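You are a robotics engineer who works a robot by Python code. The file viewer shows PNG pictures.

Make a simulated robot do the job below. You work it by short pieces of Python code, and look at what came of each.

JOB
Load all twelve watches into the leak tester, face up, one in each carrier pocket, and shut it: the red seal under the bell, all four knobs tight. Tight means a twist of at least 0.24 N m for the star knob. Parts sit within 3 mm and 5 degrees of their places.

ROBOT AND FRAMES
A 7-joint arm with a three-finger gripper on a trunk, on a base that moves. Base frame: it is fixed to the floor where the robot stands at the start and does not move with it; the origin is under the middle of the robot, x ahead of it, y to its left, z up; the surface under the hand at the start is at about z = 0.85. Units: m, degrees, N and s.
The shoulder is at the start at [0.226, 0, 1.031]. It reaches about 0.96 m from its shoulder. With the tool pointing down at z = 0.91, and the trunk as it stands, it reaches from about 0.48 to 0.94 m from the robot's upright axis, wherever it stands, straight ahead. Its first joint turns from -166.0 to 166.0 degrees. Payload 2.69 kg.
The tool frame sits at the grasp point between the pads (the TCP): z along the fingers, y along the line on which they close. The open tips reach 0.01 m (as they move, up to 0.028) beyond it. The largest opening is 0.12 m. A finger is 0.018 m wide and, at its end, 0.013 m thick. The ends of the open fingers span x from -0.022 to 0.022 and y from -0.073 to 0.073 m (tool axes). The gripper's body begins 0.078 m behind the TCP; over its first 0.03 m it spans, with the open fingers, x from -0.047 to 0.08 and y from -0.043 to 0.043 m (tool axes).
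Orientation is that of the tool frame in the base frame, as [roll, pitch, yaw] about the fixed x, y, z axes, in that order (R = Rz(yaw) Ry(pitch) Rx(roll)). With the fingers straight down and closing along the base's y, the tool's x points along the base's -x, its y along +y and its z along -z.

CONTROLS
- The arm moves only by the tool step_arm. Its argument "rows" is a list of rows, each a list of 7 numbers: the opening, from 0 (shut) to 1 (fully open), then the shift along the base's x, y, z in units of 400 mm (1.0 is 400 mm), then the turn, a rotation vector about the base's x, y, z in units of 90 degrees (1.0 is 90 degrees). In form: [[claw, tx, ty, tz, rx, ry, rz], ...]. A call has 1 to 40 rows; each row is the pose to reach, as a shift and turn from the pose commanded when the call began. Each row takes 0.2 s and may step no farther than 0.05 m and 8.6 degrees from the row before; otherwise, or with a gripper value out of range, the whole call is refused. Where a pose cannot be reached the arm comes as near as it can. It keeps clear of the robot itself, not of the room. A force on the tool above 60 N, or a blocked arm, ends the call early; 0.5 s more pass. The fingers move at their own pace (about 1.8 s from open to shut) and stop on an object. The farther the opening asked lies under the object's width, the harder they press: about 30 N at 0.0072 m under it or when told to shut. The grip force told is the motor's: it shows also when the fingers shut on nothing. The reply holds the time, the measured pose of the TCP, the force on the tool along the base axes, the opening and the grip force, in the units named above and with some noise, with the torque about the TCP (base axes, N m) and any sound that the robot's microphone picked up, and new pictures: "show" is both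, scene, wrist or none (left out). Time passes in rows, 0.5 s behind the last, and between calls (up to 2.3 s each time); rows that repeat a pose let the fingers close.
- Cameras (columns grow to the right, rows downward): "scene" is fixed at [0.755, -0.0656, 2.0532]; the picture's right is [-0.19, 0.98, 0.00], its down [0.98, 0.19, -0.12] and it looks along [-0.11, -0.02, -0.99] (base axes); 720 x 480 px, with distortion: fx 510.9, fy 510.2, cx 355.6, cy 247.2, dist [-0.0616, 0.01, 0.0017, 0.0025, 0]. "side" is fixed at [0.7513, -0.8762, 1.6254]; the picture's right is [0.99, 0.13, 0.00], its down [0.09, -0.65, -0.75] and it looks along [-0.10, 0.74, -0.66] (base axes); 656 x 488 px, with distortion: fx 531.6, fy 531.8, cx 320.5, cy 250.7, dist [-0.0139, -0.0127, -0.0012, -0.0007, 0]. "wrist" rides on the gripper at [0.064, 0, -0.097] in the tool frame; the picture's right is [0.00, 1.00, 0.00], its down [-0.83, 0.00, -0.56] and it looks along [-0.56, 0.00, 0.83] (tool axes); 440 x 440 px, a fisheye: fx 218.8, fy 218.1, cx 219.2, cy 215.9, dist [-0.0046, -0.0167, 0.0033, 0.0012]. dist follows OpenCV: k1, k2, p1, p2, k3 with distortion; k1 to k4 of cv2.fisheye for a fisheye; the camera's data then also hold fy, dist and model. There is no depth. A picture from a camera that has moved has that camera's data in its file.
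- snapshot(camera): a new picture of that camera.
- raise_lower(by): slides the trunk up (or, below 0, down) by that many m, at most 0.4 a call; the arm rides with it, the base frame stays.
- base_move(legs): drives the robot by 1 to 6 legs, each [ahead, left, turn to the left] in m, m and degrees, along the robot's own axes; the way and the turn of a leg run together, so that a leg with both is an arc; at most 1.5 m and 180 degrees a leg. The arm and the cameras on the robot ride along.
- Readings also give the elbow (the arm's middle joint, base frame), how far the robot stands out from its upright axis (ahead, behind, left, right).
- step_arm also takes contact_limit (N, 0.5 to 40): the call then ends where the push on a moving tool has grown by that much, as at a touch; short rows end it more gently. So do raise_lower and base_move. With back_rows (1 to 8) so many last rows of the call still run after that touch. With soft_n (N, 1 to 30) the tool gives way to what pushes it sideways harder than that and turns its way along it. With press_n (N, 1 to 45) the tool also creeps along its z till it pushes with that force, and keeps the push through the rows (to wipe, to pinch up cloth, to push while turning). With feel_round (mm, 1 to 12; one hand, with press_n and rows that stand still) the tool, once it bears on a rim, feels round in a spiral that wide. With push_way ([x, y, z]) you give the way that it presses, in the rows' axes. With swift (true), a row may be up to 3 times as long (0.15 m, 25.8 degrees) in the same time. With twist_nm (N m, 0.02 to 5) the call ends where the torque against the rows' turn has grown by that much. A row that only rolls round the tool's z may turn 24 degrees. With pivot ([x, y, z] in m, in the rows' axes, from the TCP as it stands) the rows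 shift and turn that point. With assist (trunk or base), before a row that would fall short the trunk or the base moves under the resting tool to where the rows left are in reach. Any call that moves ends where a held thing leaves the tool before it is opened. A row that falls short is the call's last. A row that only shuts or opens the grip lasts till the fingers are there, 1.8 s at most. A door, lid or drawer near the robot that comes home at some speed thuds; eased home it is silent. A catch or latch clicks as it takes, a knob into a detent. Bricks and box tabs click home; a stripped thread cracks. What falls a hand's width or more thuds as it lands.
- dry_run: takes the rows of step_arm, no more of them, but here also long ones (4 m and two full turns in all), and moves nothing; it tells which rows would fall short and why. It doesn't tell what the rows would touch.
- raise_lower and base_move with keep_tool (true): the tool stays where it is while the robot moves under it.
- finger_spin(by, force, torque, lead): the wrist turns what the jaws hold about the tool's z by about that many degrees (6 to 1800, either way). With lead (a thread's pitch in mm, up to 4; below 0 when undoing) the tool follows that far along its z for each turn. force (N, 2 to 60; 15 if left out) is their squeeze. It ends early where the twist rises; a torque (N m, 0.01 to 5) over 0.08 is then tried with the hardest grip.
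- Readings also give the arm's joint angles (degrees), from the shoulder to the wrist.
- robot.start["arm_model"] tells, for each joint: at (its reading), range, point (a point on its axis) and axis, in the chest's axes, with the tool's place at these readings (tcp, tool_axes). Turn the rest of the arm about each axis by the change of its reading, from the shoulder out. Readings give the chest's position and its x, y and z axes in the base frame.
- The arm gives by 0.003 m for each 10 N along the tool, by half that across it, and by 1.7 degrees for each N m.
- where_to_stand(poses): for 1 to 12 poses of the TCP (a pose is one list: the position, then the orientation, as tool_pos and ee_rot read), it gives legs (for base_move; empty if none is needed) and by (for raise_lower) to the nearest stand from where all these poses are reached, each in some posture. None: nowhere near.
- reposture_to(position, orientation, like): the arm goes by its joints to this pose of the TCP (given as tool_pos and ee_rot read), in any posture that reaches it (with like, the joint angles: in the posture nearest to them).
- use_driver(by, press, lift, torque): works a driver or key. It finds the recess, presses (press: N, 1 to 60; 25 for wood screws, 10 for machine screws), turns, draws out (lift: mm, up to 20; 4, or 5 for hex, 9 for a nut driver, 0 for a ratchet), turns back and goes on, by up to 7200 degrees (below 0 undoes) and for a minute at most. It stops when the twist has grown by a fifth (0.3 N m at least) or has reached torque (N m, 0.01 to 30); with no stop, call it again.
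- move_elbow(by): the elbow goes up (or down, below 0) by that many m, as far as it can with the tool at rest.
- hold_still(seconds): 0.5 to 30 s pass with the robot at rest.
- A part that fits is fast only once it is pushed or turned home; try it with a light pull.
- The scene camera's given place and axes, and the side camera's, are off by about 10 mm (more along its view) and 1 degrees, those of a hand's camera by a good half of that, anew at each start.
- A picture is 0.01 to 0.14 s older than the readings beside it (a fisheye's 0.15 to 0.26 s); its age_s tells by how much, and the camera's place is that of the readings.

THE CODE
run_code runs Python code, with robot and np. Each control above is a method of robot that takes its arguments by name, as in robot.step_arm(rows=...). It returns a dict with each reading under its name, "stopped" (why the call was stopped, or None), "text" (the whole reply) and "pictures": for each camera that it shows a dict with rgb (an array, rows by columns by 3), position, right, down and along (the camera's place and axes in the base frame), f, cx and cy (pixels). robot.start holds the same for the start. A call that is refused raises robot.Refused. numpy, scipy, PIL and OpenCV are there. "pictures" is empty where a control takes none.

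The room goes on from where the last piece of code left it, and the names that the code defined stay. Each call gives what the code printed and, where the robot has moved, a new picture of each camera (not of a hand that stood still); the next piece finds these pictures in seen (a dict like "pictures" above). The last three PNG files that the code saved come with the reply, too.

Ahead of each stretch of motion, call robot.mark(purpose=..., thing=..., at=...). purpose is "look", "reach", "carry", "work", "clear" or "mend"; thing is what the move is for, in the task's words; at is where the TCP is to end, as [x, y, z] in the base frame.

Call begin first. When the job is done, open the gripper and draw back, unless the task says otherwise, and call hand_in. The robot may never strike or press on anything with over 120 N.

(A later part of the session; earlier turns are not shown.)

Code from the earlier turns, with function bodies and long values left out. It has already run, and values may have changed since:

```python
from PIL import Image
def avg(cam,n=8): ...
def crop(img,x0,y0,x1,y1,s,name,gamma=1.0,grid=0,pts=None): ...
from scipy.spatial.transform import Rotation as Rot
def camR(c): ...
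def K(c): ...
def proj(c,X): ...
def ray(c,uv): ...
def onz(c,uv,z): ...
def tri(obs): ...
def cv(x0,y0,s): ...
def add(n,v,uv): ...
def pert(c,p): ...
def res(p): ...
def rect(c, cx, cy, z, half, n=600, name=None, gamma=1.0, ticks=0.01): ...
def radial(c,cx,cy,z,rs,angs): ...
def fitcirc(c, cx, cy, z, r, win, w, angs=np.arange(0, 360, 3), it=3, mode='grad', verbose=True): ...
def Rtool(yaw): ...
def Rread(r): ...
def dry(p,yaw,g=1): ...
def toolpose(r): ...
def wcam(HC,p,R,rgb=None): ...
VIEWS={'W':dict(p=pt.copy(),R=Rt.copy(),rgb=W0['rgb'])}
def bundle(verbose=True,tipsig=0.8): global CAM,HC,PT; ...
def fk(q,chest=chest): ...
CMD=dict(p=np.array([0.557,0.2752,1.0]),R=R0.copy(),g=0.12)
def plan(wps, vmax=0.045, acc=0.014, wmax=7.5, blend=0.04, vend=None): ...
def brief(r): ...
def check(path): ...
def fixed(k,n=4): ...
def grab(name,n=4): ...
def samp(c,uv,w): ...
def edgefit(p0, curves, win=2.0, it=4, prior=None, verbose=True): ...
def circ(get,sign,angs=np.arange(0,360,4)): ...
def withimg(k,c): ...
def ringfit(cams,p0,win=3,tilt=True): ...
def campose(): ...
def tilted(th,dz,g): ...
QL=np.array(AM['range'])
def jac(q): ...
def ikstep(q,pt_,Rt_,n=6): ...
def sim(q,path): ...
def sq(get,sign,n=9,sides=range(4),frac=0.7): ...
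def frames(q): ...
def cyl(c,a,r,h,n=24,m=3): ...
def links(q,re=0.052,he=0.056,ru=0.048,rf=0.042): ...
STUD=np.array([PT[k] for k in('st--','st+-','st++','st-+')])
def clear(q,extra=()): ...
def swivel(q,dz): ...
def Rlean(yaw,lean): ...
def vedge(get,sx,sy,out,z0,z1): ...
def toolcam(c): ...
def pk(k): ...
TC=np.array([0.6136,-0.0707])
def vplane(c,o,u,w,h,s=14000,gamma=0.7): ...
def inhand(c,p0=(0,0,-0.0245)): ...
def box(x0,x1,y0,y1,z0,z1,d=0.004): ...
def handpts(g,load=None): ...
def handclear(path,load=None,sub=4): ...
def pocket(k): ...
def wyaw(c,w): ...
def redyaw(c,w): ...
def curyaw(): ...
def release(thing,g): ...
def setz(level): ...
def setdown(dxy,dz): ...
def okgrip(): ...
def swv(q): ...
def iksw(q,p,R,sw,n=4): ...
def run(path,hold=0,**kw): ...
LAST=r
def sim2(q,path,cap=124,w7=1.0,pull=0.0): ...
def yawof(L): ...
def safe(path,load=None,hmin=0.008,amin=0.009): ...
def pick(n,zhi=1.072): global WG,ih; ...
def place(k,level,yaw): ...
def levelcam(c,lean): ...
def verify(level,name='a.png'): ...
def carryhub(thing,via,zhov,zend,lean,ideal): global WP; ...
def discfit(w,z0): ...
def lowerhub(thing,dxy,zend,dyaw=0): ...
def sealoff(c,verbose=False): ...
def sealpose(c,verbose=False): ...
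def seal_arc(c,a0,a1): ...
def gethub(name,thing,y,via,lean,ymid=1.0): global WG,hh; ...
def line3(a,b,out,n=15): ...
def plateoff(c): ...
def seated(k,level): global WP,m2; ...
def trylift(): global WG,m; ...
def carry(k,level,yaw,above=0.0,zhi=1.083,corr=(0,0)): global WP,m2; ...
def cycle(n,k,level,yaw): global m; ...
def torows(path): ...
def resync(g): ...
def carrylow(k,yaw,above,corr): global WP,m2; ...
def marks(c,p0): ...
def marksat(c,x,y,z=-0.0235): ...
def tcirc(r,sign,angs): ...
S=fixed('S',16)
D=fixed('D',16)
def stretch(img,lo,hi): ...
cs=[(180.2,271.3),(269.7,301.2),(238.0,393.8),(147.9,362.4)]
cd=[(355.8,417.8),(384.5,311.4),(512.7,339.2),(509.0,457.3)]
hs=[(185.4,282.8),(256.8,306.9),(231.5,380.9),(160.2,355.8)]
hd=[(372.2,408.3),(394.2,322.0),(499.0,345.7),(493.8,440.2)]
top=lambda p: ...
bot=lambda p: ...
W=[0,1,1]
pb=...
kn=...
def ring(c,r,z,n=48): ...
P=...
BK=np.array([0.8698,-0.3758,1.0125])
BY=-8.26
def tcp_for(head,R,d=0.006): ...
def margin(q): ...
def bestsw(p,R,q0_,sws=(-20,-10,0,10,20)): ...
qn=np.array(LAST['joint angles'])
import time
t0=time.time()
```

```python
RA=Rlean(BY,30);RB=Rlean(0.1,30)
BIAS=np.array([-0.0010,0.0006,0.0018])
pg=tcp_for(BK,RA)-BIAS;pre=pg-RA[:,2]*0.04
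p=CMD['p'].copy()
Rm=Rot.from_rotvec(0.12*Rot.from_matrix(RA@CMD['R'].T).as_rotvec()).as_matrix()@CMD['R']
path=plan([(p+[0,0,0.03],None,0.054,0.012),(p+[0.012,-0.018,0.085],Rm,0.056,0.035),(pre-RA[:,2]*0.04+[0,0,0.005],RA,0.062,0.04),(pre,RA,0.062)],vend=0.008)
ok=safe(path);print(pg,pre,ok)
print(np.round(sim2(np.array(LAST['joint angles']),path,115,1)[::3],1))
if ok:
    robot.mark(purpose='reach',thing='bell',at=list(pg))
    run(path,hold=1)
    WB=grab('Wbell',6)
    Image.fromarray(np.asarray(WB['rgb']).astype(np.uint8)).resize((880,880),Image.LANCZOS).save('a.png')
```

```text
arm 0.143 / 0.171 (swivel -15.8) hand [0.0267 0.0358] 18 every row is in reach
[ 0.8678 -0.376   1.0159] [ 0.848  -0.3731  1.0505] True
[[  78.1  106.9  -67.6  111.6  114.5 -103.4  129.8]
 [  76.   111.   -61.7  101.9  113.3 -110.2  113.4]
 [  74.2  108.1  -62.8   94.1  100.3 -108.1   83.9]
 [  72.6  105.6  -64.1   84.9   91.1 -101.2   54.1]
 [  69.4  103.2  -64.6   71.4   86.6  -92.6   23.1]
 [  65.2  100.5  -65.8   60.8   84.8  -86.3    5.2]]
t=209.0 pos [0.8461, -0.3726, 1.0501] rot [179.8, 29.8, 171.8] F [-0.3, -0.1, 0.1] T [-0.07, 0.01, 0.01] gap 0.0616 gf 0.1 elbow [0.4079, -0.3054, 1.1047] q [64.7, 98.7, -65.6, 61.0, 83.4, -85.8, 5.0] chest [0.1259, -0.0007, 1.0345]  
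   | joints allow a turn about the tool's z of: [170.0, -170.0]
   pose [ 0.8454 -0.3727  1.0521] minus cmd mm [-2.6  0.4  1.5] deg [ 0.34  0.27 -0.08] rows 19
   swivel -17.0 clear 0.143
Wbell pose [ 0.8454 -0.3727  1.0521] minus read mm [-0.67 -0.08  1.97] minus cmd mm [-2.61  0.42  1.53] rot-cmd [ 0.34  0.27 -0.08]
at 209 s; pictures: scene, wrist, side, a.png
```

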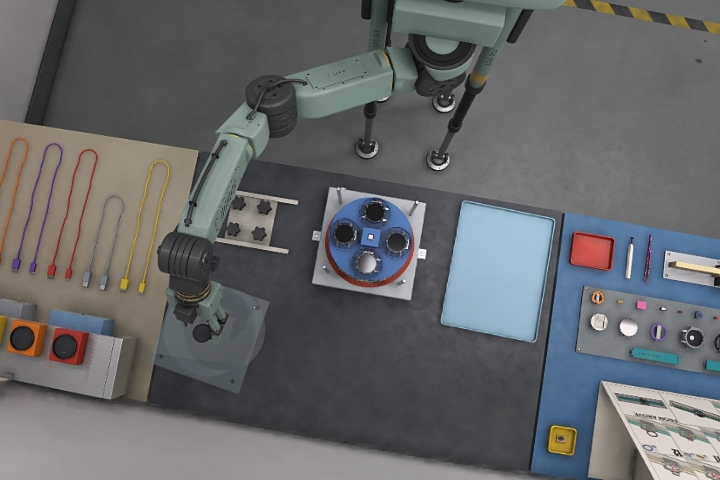

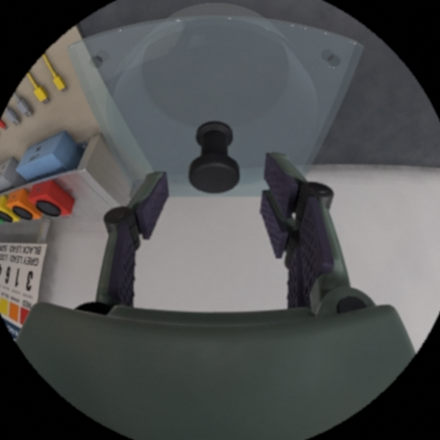

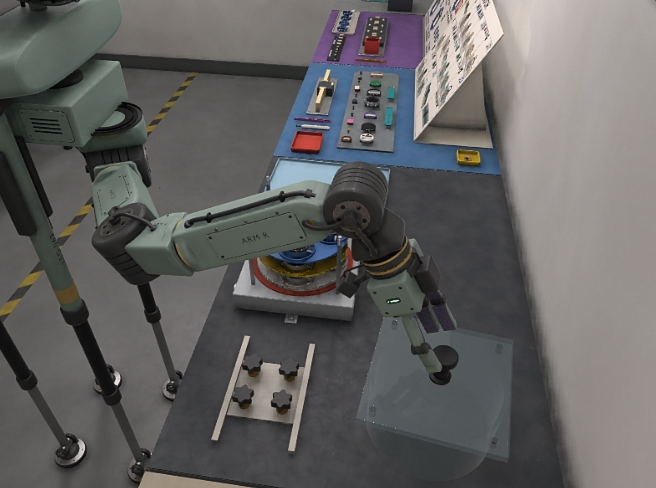

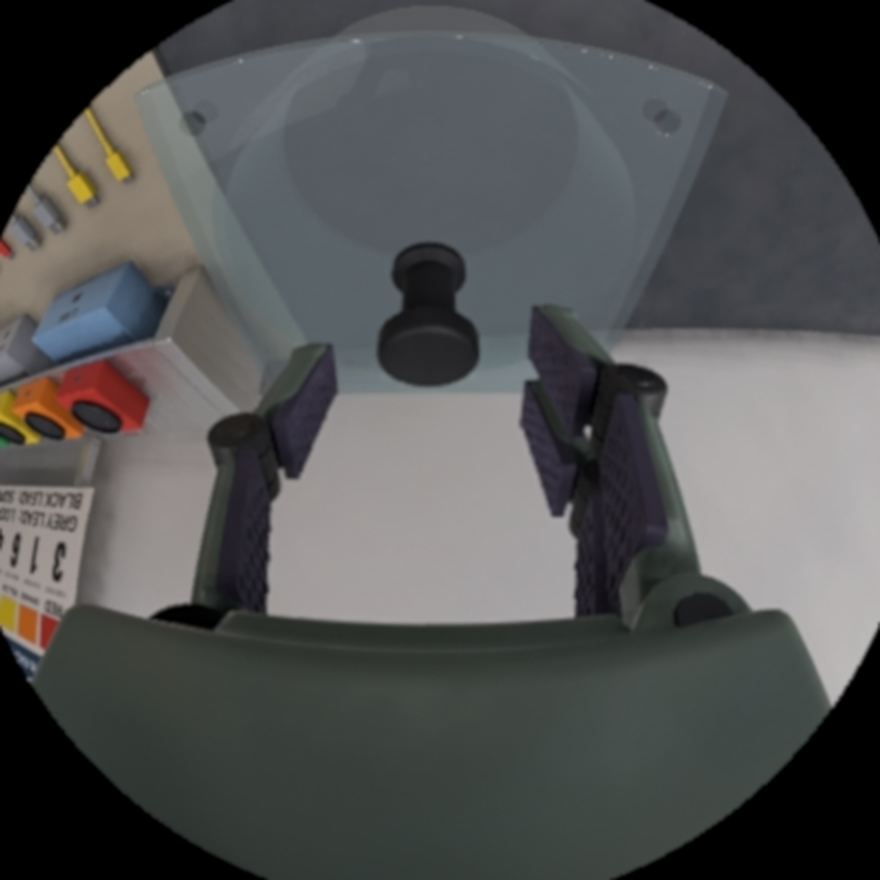

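```python
S=fixed('S',12);D=fixed('D',8)
for k in range(4):
    c=pocket(k)
    f=edgefit([c[0],c[1],0.9805,0.0233],[(S,circ(lambda p:p,1,np.arange(0,360,6)),[1,1,1],'grad')],win=1.5,prior=lambda q:[(q[3]-0.0233)*3e3,(q[2]-0.9805)*1e5],verbose=False)
    print('pocket',k,np.round((f[:2]-c)*1000,1))
crop(S['rgb'],305,180,435,310,7,'b.png')
HP=0.082
def bellpts(T):
    # T=(centre of plate top, R)
    c,R=T;out={}
    out['holes']=np.array([c+R@[sx*HP,sy*HP,0] for sx in(-1,1) for sy in(-1,1)])
    return out
def xf(fn,getT):
    def g(p):
        c,R=getT(p);return tuple(c+X@R.T for X in fn(p))
    return g
def getT(p): return p[:3],Rot.from_rotvec(p[3:6]).as_matrix()
def lsq(z,sides,frac=0.9,n=21,h=0.1017,sign=-1): return xf(sq(lambda p:(0,0,z,h,0),sign,n,sides,frac),getT)
def lcirc(x,y,z,r,sign,angs): return xf(circ(lambda p:(x,y,z,r),sign,angs),getT)
def bellmodel(p,skirt=True):
    c,R=getT(p);P=[sq(lambda p:(0,0,z,0.1017,0),1,25,range(4),1)(p)[0] for z in (0,-0.012)]
    P+=[ring((0,0),0.018,0.050,30),ring((0,0),0.018,0.0385,30)]+[ring((sx*HP,sy*HP),0.005,z,10) for sx in(-1,1) for sy in(-1,1) for z in (0,-0.012)]
    if skirt: P+=[ring((0,0),0.1,-0.12,90)]
    return c+np.vstack(P)@R.T
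B0=np.array([0.8700,-0.3757,0.9681,0,0,np.radians(BY)])
crop(stretch(WB['rgb'],10,150),50,0,390,220,4,'a.png',pts=proj(WB,bellmodel(B0)))
```

```text
pocket 0 [0.2 0.6]
pocket 1 [3.1 0.1]
pocket 2 [1.4 0.1]
pocket 3 [ 1.4 -0.7]
at 209 s; pictures: b.png, a.png
```

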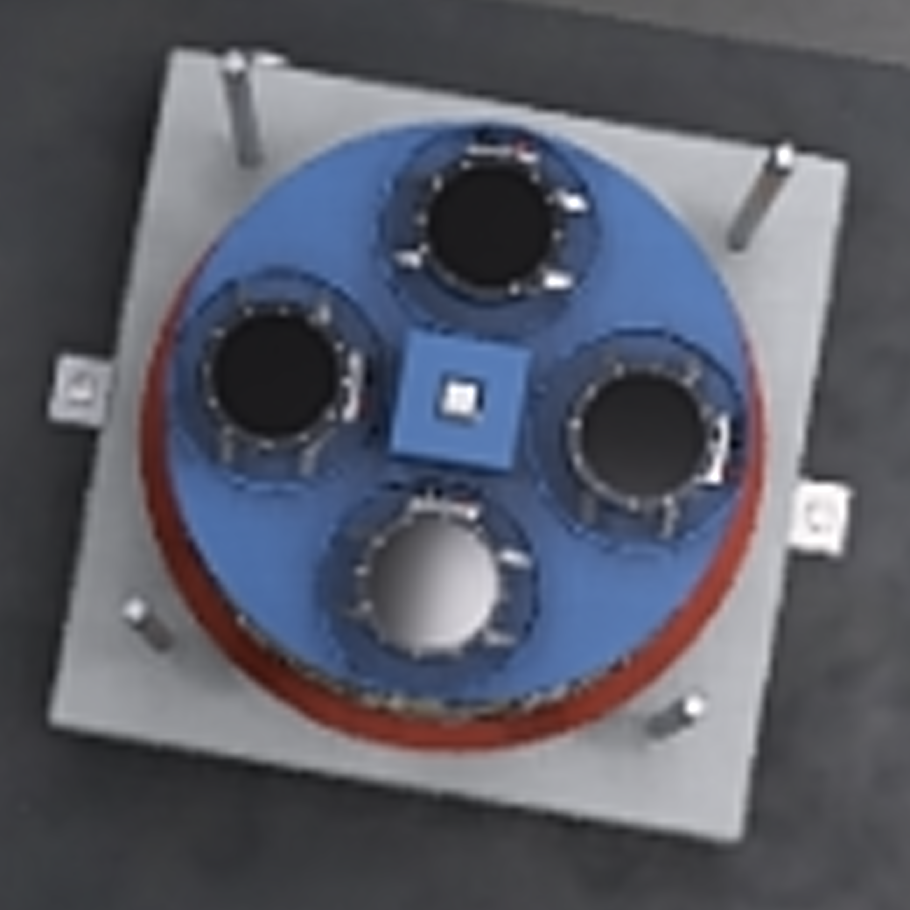

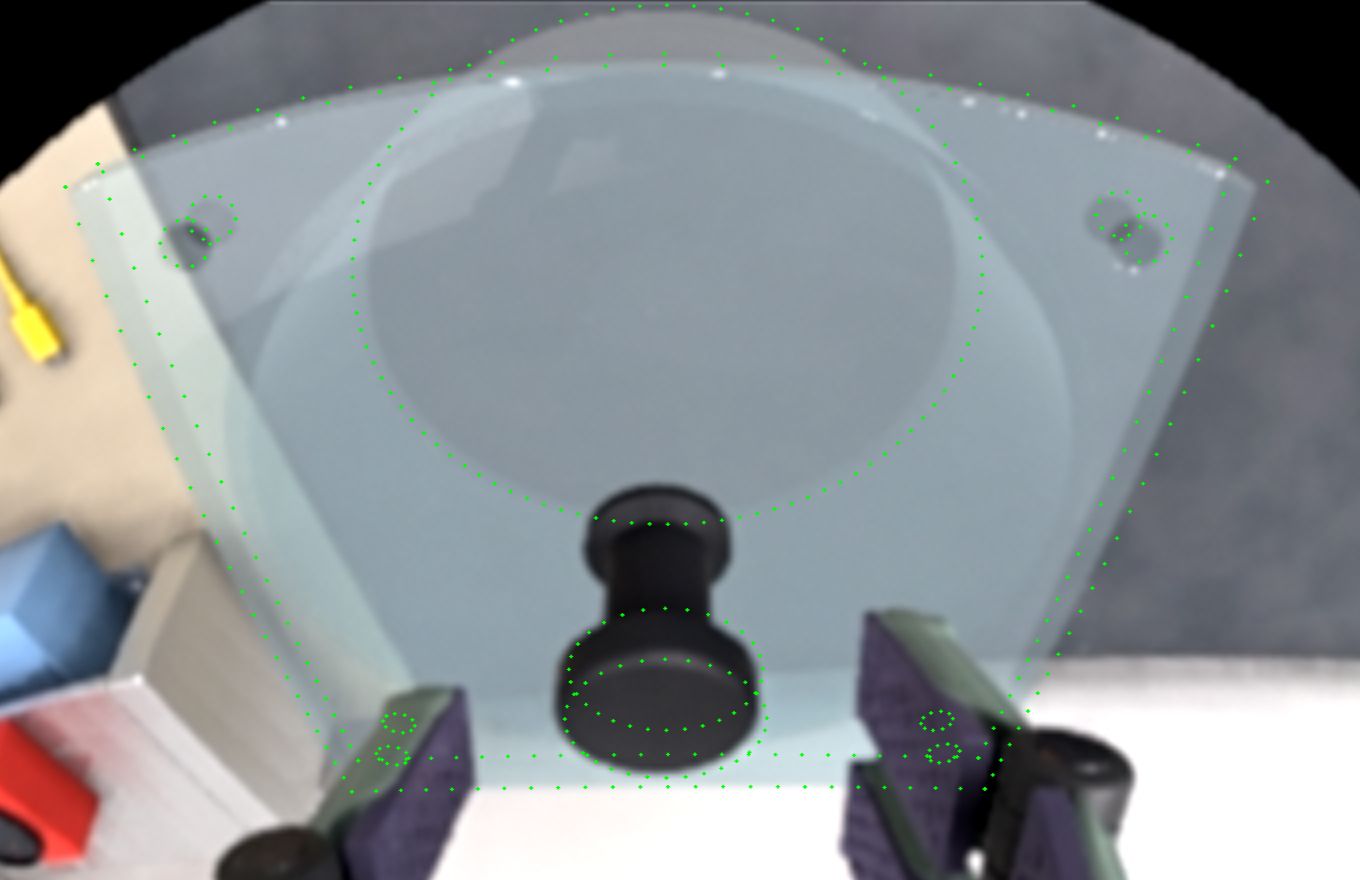

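```python
W=[0,1,1]
def bellcurvesW(c,knob=True,far=True):
    cv_=[(c,lsq(0,[2],0.85),W,'grad'),(c,xf(line3([-0.095,0.1017,0],[0.03,0.1017,0],[0,-1,0],20),getT) if False else lsq(0,[1],0.9),W,'grad')]
    return cv_
def lline(a,b,out,n=20):
    a=np.array(a,float);b=np.array(b,float)
    def fn(p):
        X=a+np.linspace(0,1,n)[:,None]*(b-a);return X,X+1e-4*np.array(out,float),X+1e-4*(b-a)
    return xf(fn,getT)
h=0.1017
curves=[(WB,lline([-h,-0.07,0],[-h,0.09,0],[1,0,0],30),W,'grad'),(WB,lline([-0.095,h,0],[0.02,h,0],[0,-1,0]),W,'grad'),(WB,lline([-0.095,-h,0],[0.0,-h,0],[0,1,0]),[-1,0,1],'grad'),
 (WB,lline([h,-0.05,0],[h,0.05,0],[1,0,0]),[1,0,0],'grad'),(WB,lcirc(0,0,-0.12,0.1,-1,np.arange(155,205,3)),[1,1,1],'grad'),
 (WB,lcirc(0,0,0.0495,0.0182,1,np.arange(-80,81,8)),[1,1,1],'grad'),(WB,lcirc(0,0,0.039,0.0182,1,np.r_[np.arange(95,140,8),np.arange(225,270,8)]),[1,1,1],'grad')]
f=edgefit(B0,curves,win=3,prior=lambda q:(q[3:]-B0[3:])*100)
print('bell seen - fixed-cam pose: mm',np.round((f[:3]-B0[:3])*1000,1),'deg',np.round(np.degrees(f[3:]-B0[3:]),2))
c,R=getT(f);head=c+R@[0,0,0.0445];V=VIEWS['Wbell']
print('head',head,'in tool',V['R'].T@(head-V['p']))
crop(stretch(WB['rgb'],10,150),50,0,390,220,4,'a.png',pts=proj(WB,bellmodel(f)))
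```

```text
[ 0.8694 -0.3772  0.9674  0.0005 -0.0069 -0.1484] n [29, 20, 20, 15, 17, 21, 12] mad px [0.19, 0.15, 0.11, 0.1, 1.2, 0.2, 1.29]
bell seen - fixed-cam pose: mm [-0.6 -1.5 -0.7] deg [ 0.03 -0.4  -0.24]
head [ 0.8691 -0.3772  1.0119] in tool [-0.001  -0.0013  0.0468]
at 209 s; pictures: a.png
```

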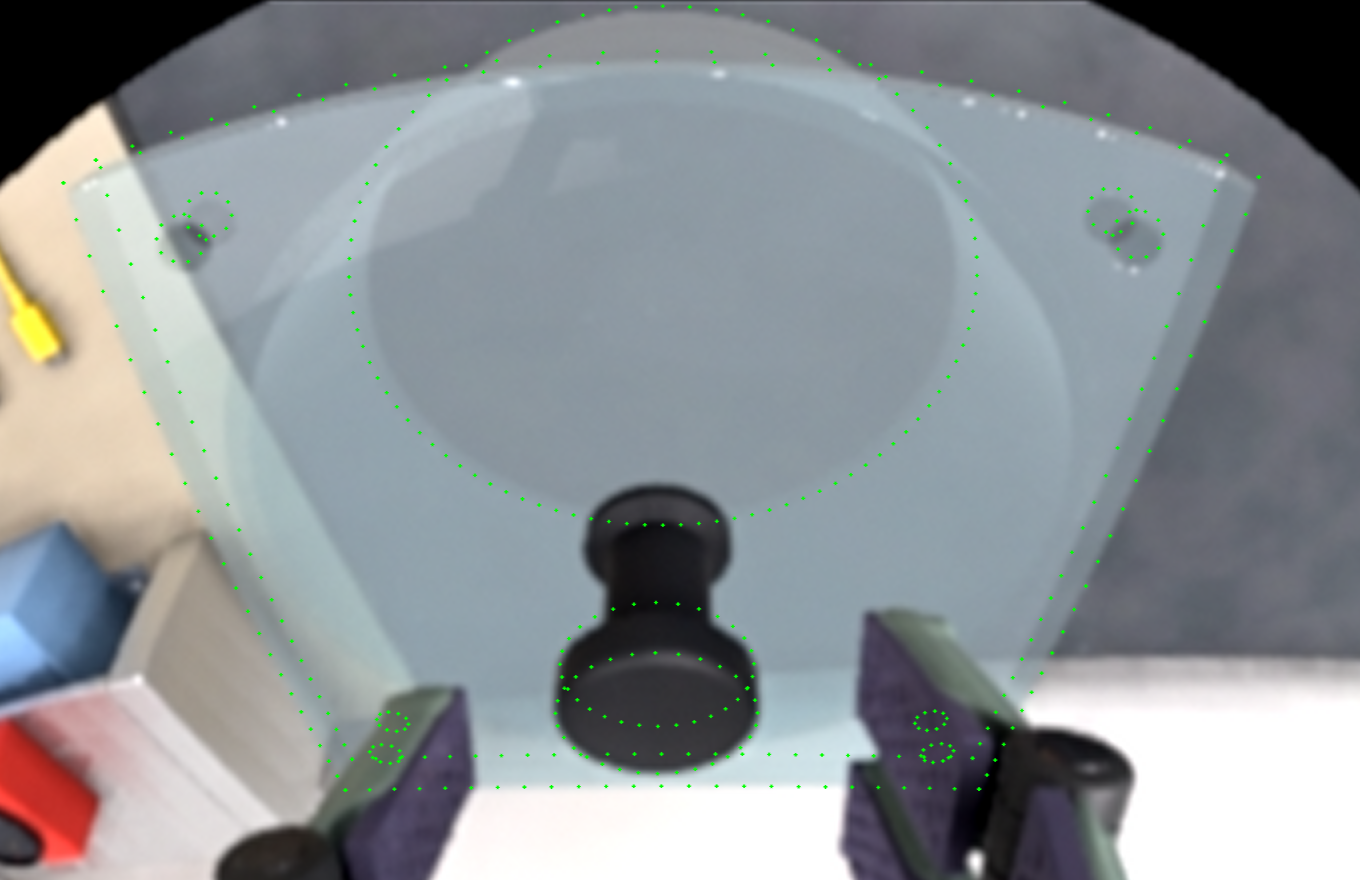

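```python
pg=CMD['p']+RA@np.array([-0.0007,-0.0013,0.0468-0.0075])
robot.mark(purpose='reach',thing='bell',at=list(pg))
path=plan([(pg,RA,0.048)],acc=0.008,vend=0.005)
run(path)
run([(pg,RA,0.024)],hold=1)
WG=grab('Wgrip',8)
Image.fromarray(np.asarray(WG['rgb']).astype(np.uint8)).resize((880,880),Image.LANCZOS).save('a.png')
S=fixed('S',8);D=fixed('D',8)
crop(stretch(D['rgb'],20,160),345,270,530,488,5,'b.png',pts=proj(D,bellmodel(B0)))
```

```text
t=210.2 pos [0.8643, -0.3775, 1.016] rot [-180.0, 29.6, 171.8] F [-0.5, 0.0, -0.5] T [0.02, 0.0, 0.03] gap 0.0483 gf 0.0 elbow [0.4193, -0.3021, 1.091] q [62.8, 96.7, -68.2, 58.6, 82.1, -82.4, 3.8] chest [0.1259, -0.0006, 1.0343]  
   | joints allow a turn about the tool's z of: [170.0, -170.0]
   pose [ 0.8636 -0.376   1.0178] minus cmd mm [-4.3  1.3  0.9] deg [-0.19  0.23  0.03] rows 5
   swivel -16.0 clear 0.129
t=211.5 pos [0.8656, -0.3758, 1.0172] rot [-179.9, 29.6, 171.9] F [-1.4, 3.9, 0.4] T [-0.12, -0.04, -0.07] gap 0.0364 gf 30.3 elbow [0.4193, -0.3021, 1.091] q [62.8, 96.7, -68.2, 58.7, 82.1, -82.4, 3.8] chest [0.1259, -0.0004, 1.0343]  
   | mean force: [-0.34, 1.1, 0.09]
   | joints allow a turn about the tool's z of: [170.0, -170.0]
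   pose [ 0.8645 -0.3752  1.0171] minus cmd mm [-3.4  2.1  0.3] deg [-0.11  0.3   0.18] rows 2
   swivel -16.0 clear 0.129
Wgrip pose [ 0.8645 -0.3752  1.0171] minus read mm [-1.13  0.59 -0.07] minus cmd mm [-3.43  2.09  0.28] rot-cmd [-0.11  0.3   0.18]
at 212 s; pictures: scene, wrist, side, a.png, b.png
```

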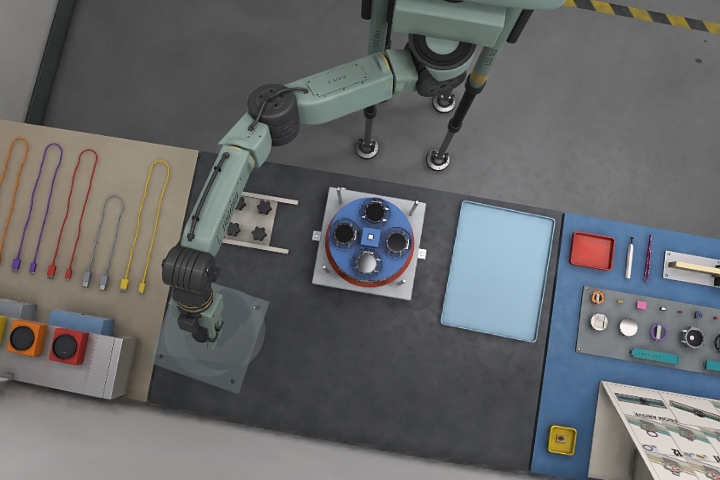

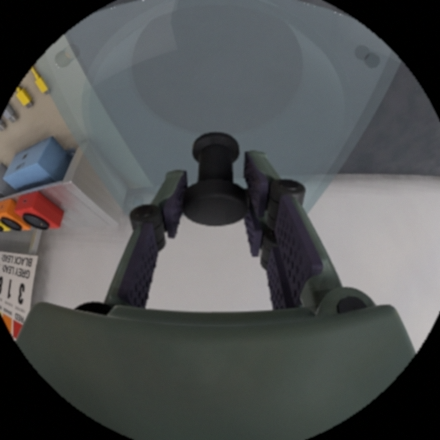

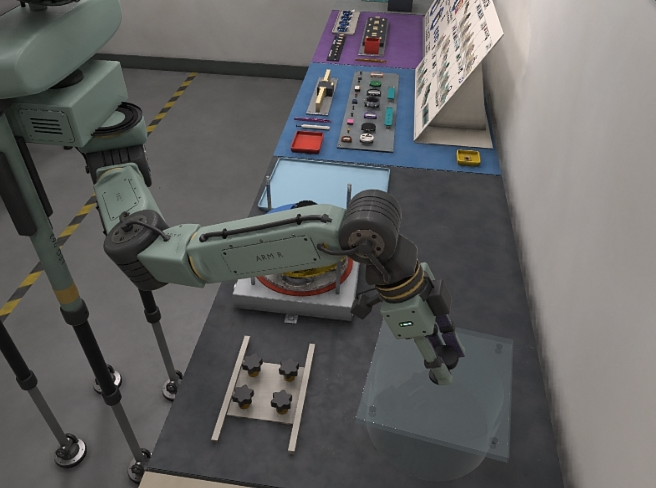

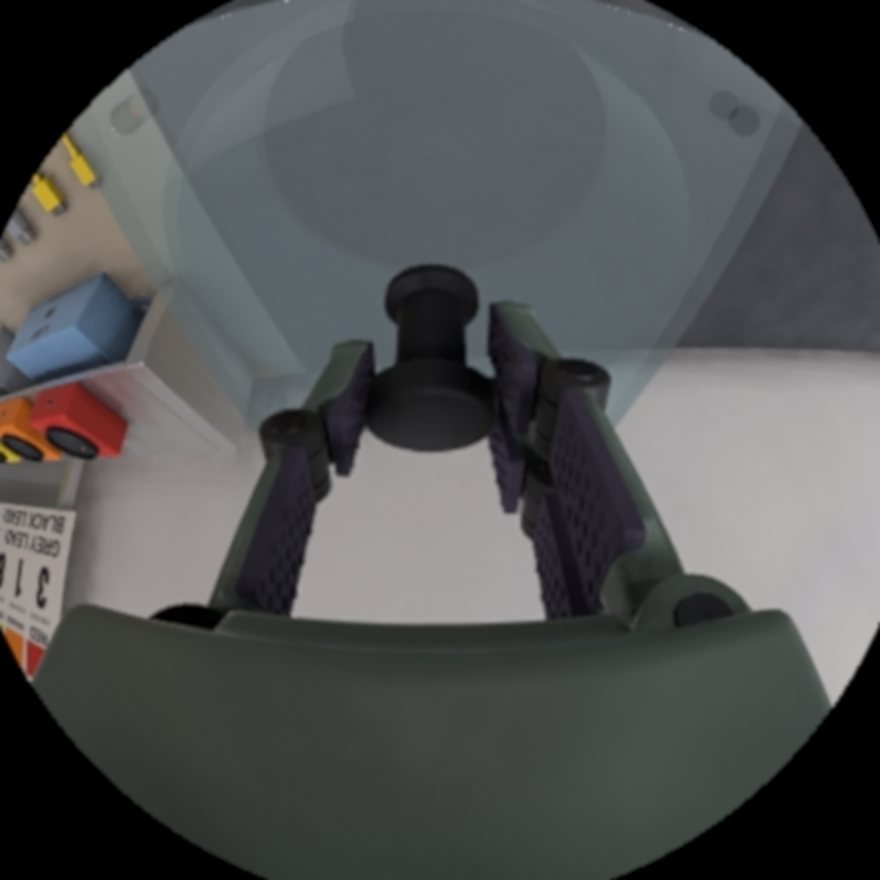

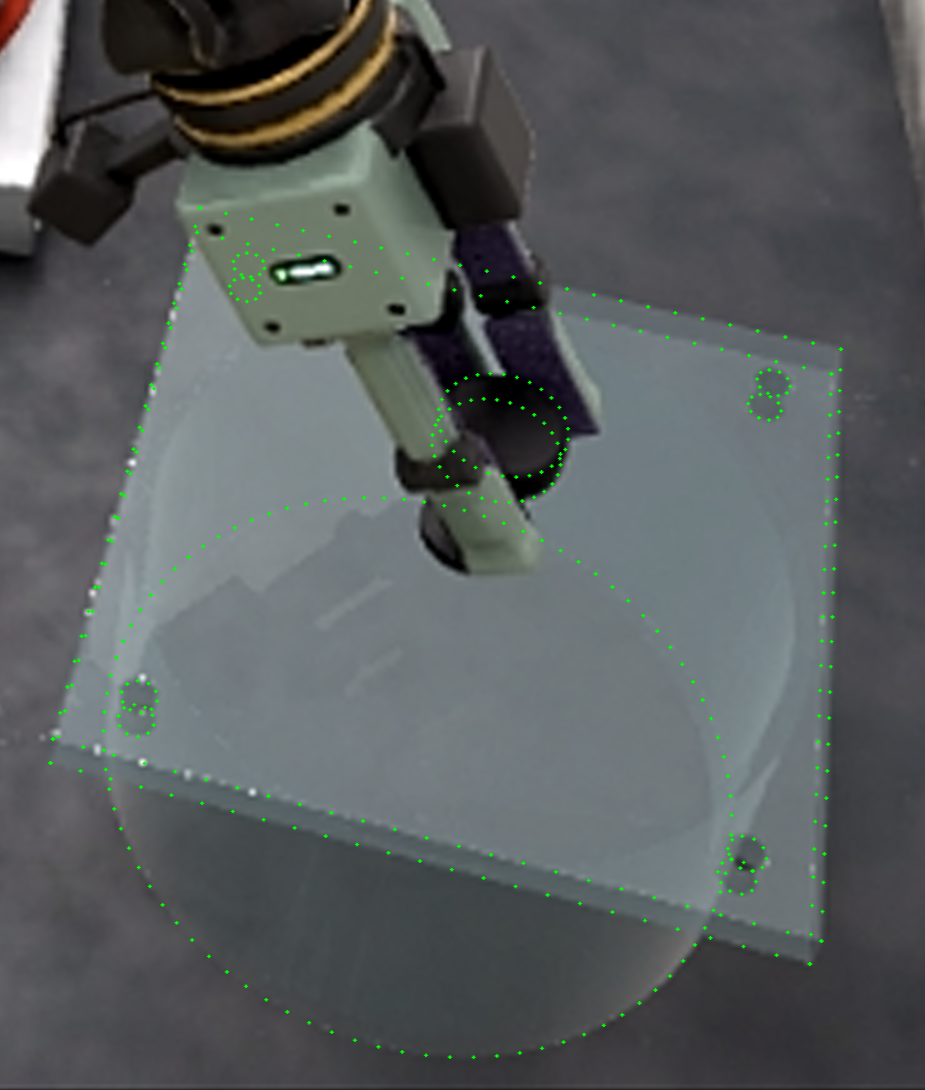

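```python
PG=CMD['p'].copy()
robot.mark(purpose='carry',thing='bell',at=[TC[0],TC[1],1.06])
path=plan([(PG+[-0.002,0.002,0.022],RA,0.024)],acc=0.004,vend=0.005)
run(path,hold=2)
WL=grab('Wlift',8)
a=np.asarray(WG['rgb'],np.float32);b=np.asarray(WL['rgb'],np.float32)
Image.fromarray(np.hstack([crop(stretch(a,10,150),30,0,410,240,2.4,None),crop(stretch(b,10,150),30,0,410,240,2.4,None)])).save('a.png')
S=fixed('S',8);D=fixed('D',8)
B1=B0+[-0.002,0.001,0.019,0,0,0]
crop(stretch(D['rgb'],20,160),345,270,530,488,5,'b.png',pts=proj(D,bellmodel(B1)))
```

```text
t=213.7 pos [0.8644, -0.3738, 1.0385] rot [179.9, 29.6, 171.8] F [-0.6, -0.7, -9.4] T [-0.01, 0.05, 0.01] gap 0.0364 gf 30.4 elbow [0.4207, -0.2974, 1.1003] q [62.0, 98.4, -66.7, 57.0, 82.6, -84.3, 3.4] chest [0.1258, -0.002, 1.0333]  
   | mean force: [-0.03, 0.08, -10.75]
   | joints allow a turn about the tool's z of: [170.0, -170.0]
   pose [ 0.8629 -0.3744  1.0406] minus cmd mm [-3.   0.9  1.8] deg [0.15 0.09 0.04] rows 7
   swivel -16.8 clear 0.127
Wlift pose [ 0.8629 -0.3744  1.0406] minus read mm [-1.48 -0.62  2.14] minus cmd mm [-2.98  0.88  1.79] rot-cmd [0.15 0.09 0.04]
at 214 s; pictures: scene, wrist, side, a.png, b.png
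```

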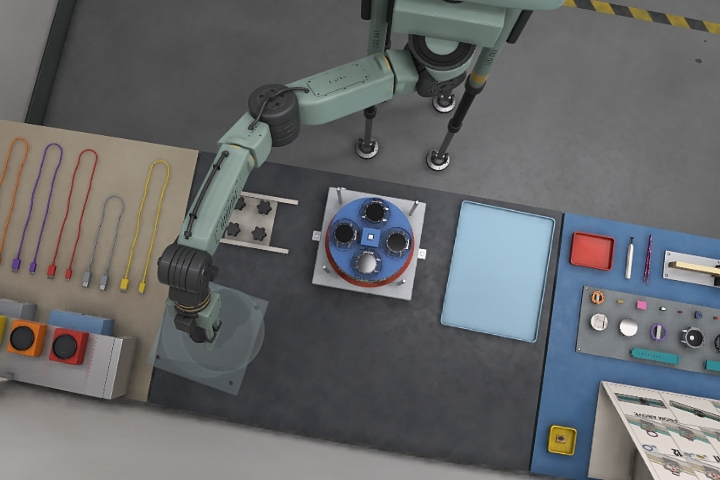

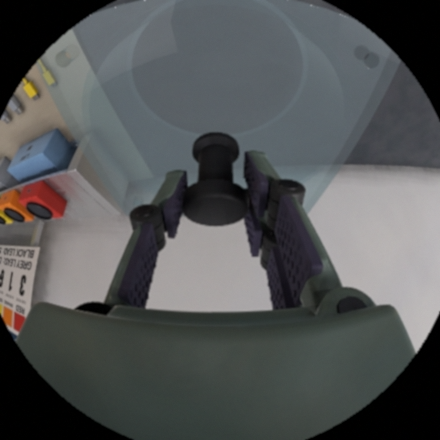

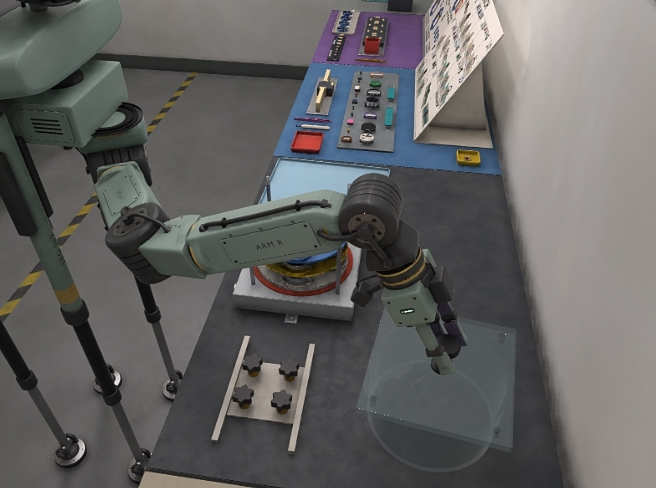

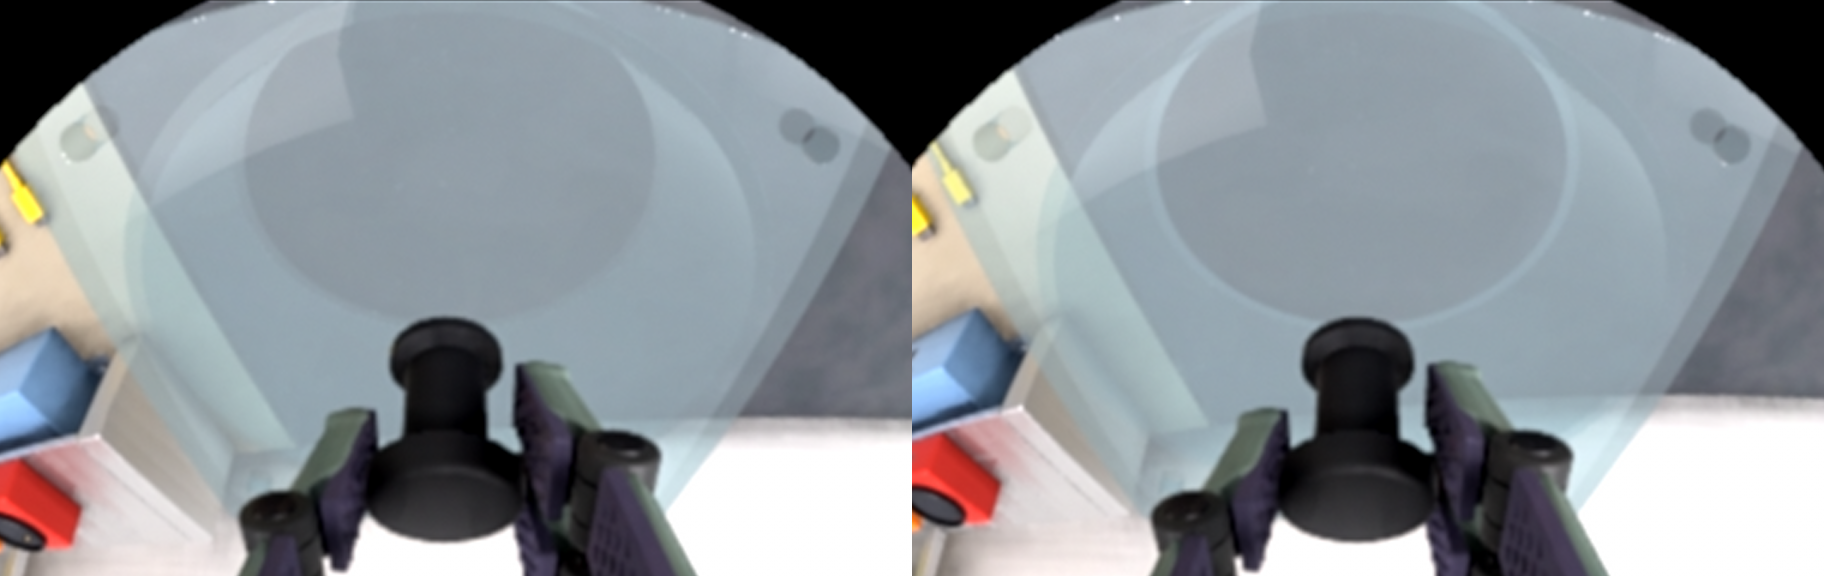

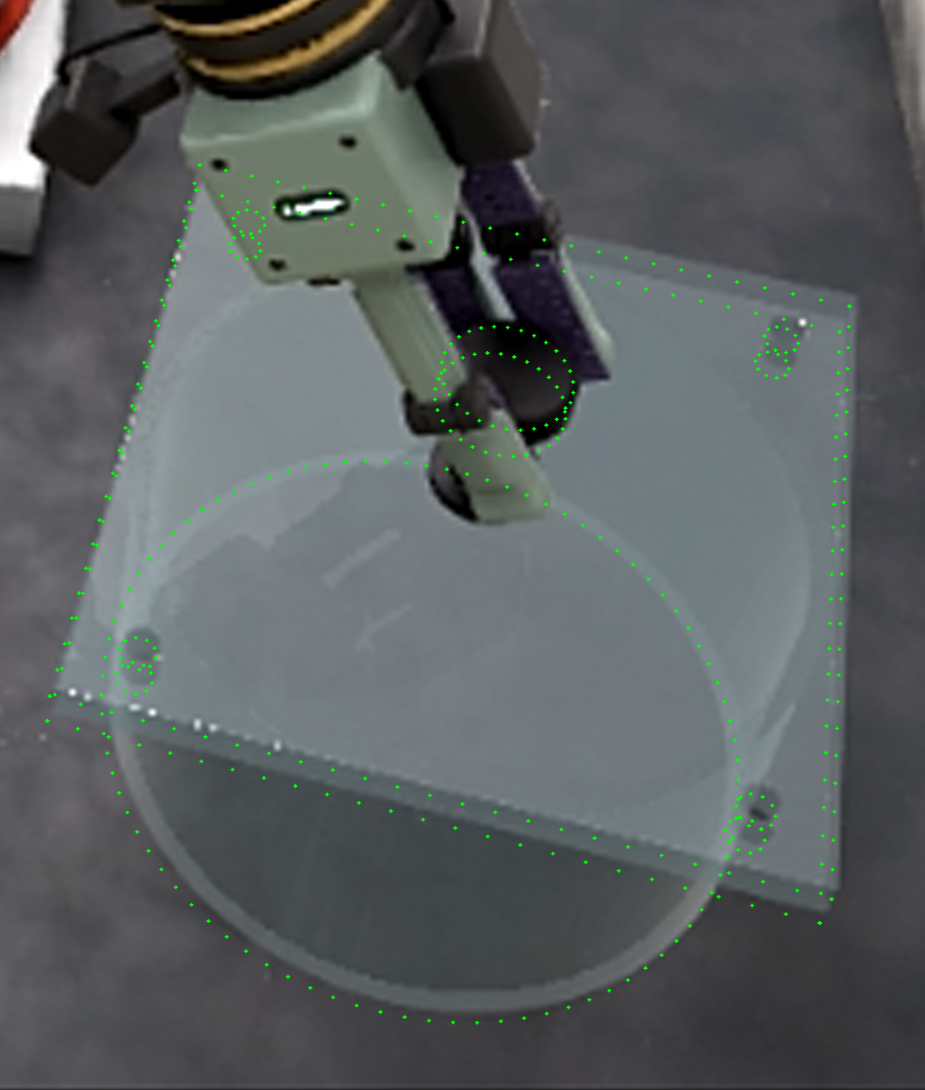

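```python
def bellfix(p0,S,D,win=2.5):
    cs=[(S,lline([-0.07,h,-0.012],[0.095,h,-0.012],[0,-1,0]),W,'grad'),(S,lline([h,-0.07,0],[h,0.095,0],[-1,0,0]),W,'grad'),(S,lline([-h,0.02,0],[-h,0.095,0],[1,0,0],10),W,'grad'),
        (D,lline([-h,-0.095,0],[-h,0.03,0],[1,0,0]),W,'grad'),(D,lline([h,-0.095,0],[h,0.095,0],[-1,0,0]),W,'grad'),(D,lline([0.02,h,0],[0.095,h,0],[0,-1,0],10),W,'grad'),(D,lline([-0.07,-h,-0.012],[0.07,-h,-0.012],[0,1,0]),W,'grad'),
        (D,lcirc(0,0,-0.12,0.1,-1,np.arange(215,335,4)),[1,1,1],'grad')]
    return edgefit(p0,cs,win=win)
f=bellfix(B1+[0.001,0.001,0.002,0,0,0],S,D,3);print(f[:3],np.degrees(f[3:]))
c,R=getT(f)
g=edgefit([0.095],[(D,lambda p:xf(circ(lambda q:(0,0,-0.12,p[0]),1,np.arange(225,320,4)),getT)(f),[1,1,1],'grad')],win=3);print('inner r',g)
V=VIEWS['Wlift'];INH=(V['R'].T@(c-V['p']),V['R'].T@R);print('in hand',INH[0],Rot.from_matrix(RA@INH[1]).as_rotvec(degrees=True))
crop(stretch(D['rgb'],20,160),345,270,530,488,5,'b.png',pts=proj(D,bellmodel(f)))
crop(stretch(S['rgb'],30,140),140,260,285,405,7,'a.png',pts=proj(S,bellmodel(f)))
def bellhull():
    P=[sq(lambda p:(0,0,z,0.1017,0),1,15,range(4),1)(None)[0] for z in (0,-0.012)]+[ring((0,0),0.1,z,60) for z in (-0.04,-0.08,-0.12)]
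    return np.vstack(P)
def bellclear(path):
    from scipy.spatial import cKDTree
    Q=sim2(np.array(LAST['joint angles']),path,120,1);H=INH[0]+bellhull()@INH[1].T;o=[]
    for (p,R,g),q in zip(path,Q):
        P=p+H@R.T;A=np.vstack(links(q));d=cKDTree(A).query(P)[0].min()
        ds=min(np.hypot(np.maximum(np.hypot(*(P[:,:2]-s[:2]).T)-0.004,0),np.maximum(P[:,2]-s[2],0)).min() for s in STUD)
        o.append((d,ds,P[:,2].min(),margin(q),swv(q)))
    return np.array(o)
def toolfor(c,Rb): R=Rb@INH[1].T;return c-R@INH[0],R
Rt=Rot.from_euler('z',0.1,degrees=True).as_matrix()
ph,Rh=toolfor(np.r_[TC,1.040+0.12],Rt);ph=ph-np.array([-0.0015,0.0006,0.0015]);print(ph,Rot.from_matrix(Rh@RB.T).as_rotvec(degrees=True))
p=CMD['p'].copy()
def Rmix(a,b,t): return Rot.from_rotvec(t*Rot.from_matrix(b@a.T).as_rotvec()).as_matrix()@a
path=plan([(np.r_[p[:2]+0.27*(ph[:2]-p[:2]),ph[2]+0.008],Rmix(RA,Rh,0.3),0.024,0.09),(ph,Rh,0.024)],vmax=0.03,acc=0.005,vend=0.004)
print(np.round(bellclear(path),3));check(path)
```

```text
[ 0.8694 -0.3733  0.99    0.0074 -0.0047 -0.1453] n [18, 20, 10, 20, 20, 10, 19, 30] mad px [0.19, 0.1, 0.3, 0.12, 0.11, 0.2, 0.11, 0.1]
[ 0.8694 -0.3733  0.99  ] [ 0.4231 -0.2673 -8.3265]
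[0.094] n [24] mad px [0.13]
inner r [0.094]
in hand [0.0199 0.0019 0.047 ] [ 0.2805 -0.3662 -8.3699]
[ 0.6091 -0.0729  1.2092] [-0.3065  0.3442  0.1099]
[[  0.201   0.135   0.87   25.179 -16.769]
 [  0.2     0.131   0.877  24.699 -16.727]
 [  0.198   0.124   0.887  23.905 -16.665]
 [  0.196   0.115   0.903  22.778 -16.589]
 [  0.193   0.104   0.922  21.29  -16.509]
 [  0.19    0.094   0.945  19.407 -16.434]
 [  0.185   0.091   0.97   17.305 -16.377]
 [  0.18    0.095   0.994  15.326 -16.294]
 [  0.176   0.08    1.014  13.744 -16.142]
 [  0.171   0.055   1.03   12.685 -15.925]
 [  0.167   0.031   1.039  12.205 -15.654]
 [  0.163   0.018   1.043  12.216 -15.339]
 [  0.161   0.029   1.043  12.541 -14.973]
 [  0.158   0.054   1.043  12.381 -14.539]
 [  0.154   0.066   1.042  11.753 -14.   ]
 [  0.15    0.046   1.041  11.203 -13.309]
 [  0.148   0.033   1.04   10.798 -12.53 ]
 [  0.147   0.025   1.04   10.524 -11.708]
 [  0.148   0.02    1.039  10.353 -10.897]
 [  0.147   0.013   1.039  10.256 -10.161]
 [  0.147   0.013   1.039  10.209  -9.568]
 [  0.147   0.015   1.039  10.189  -9.173]
 [  0.147   0.016   1.038  10.184  -9.019]]
23 every row is in reach
at 214 s; pictures: scene, wrist, side, b.png, a.png
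```

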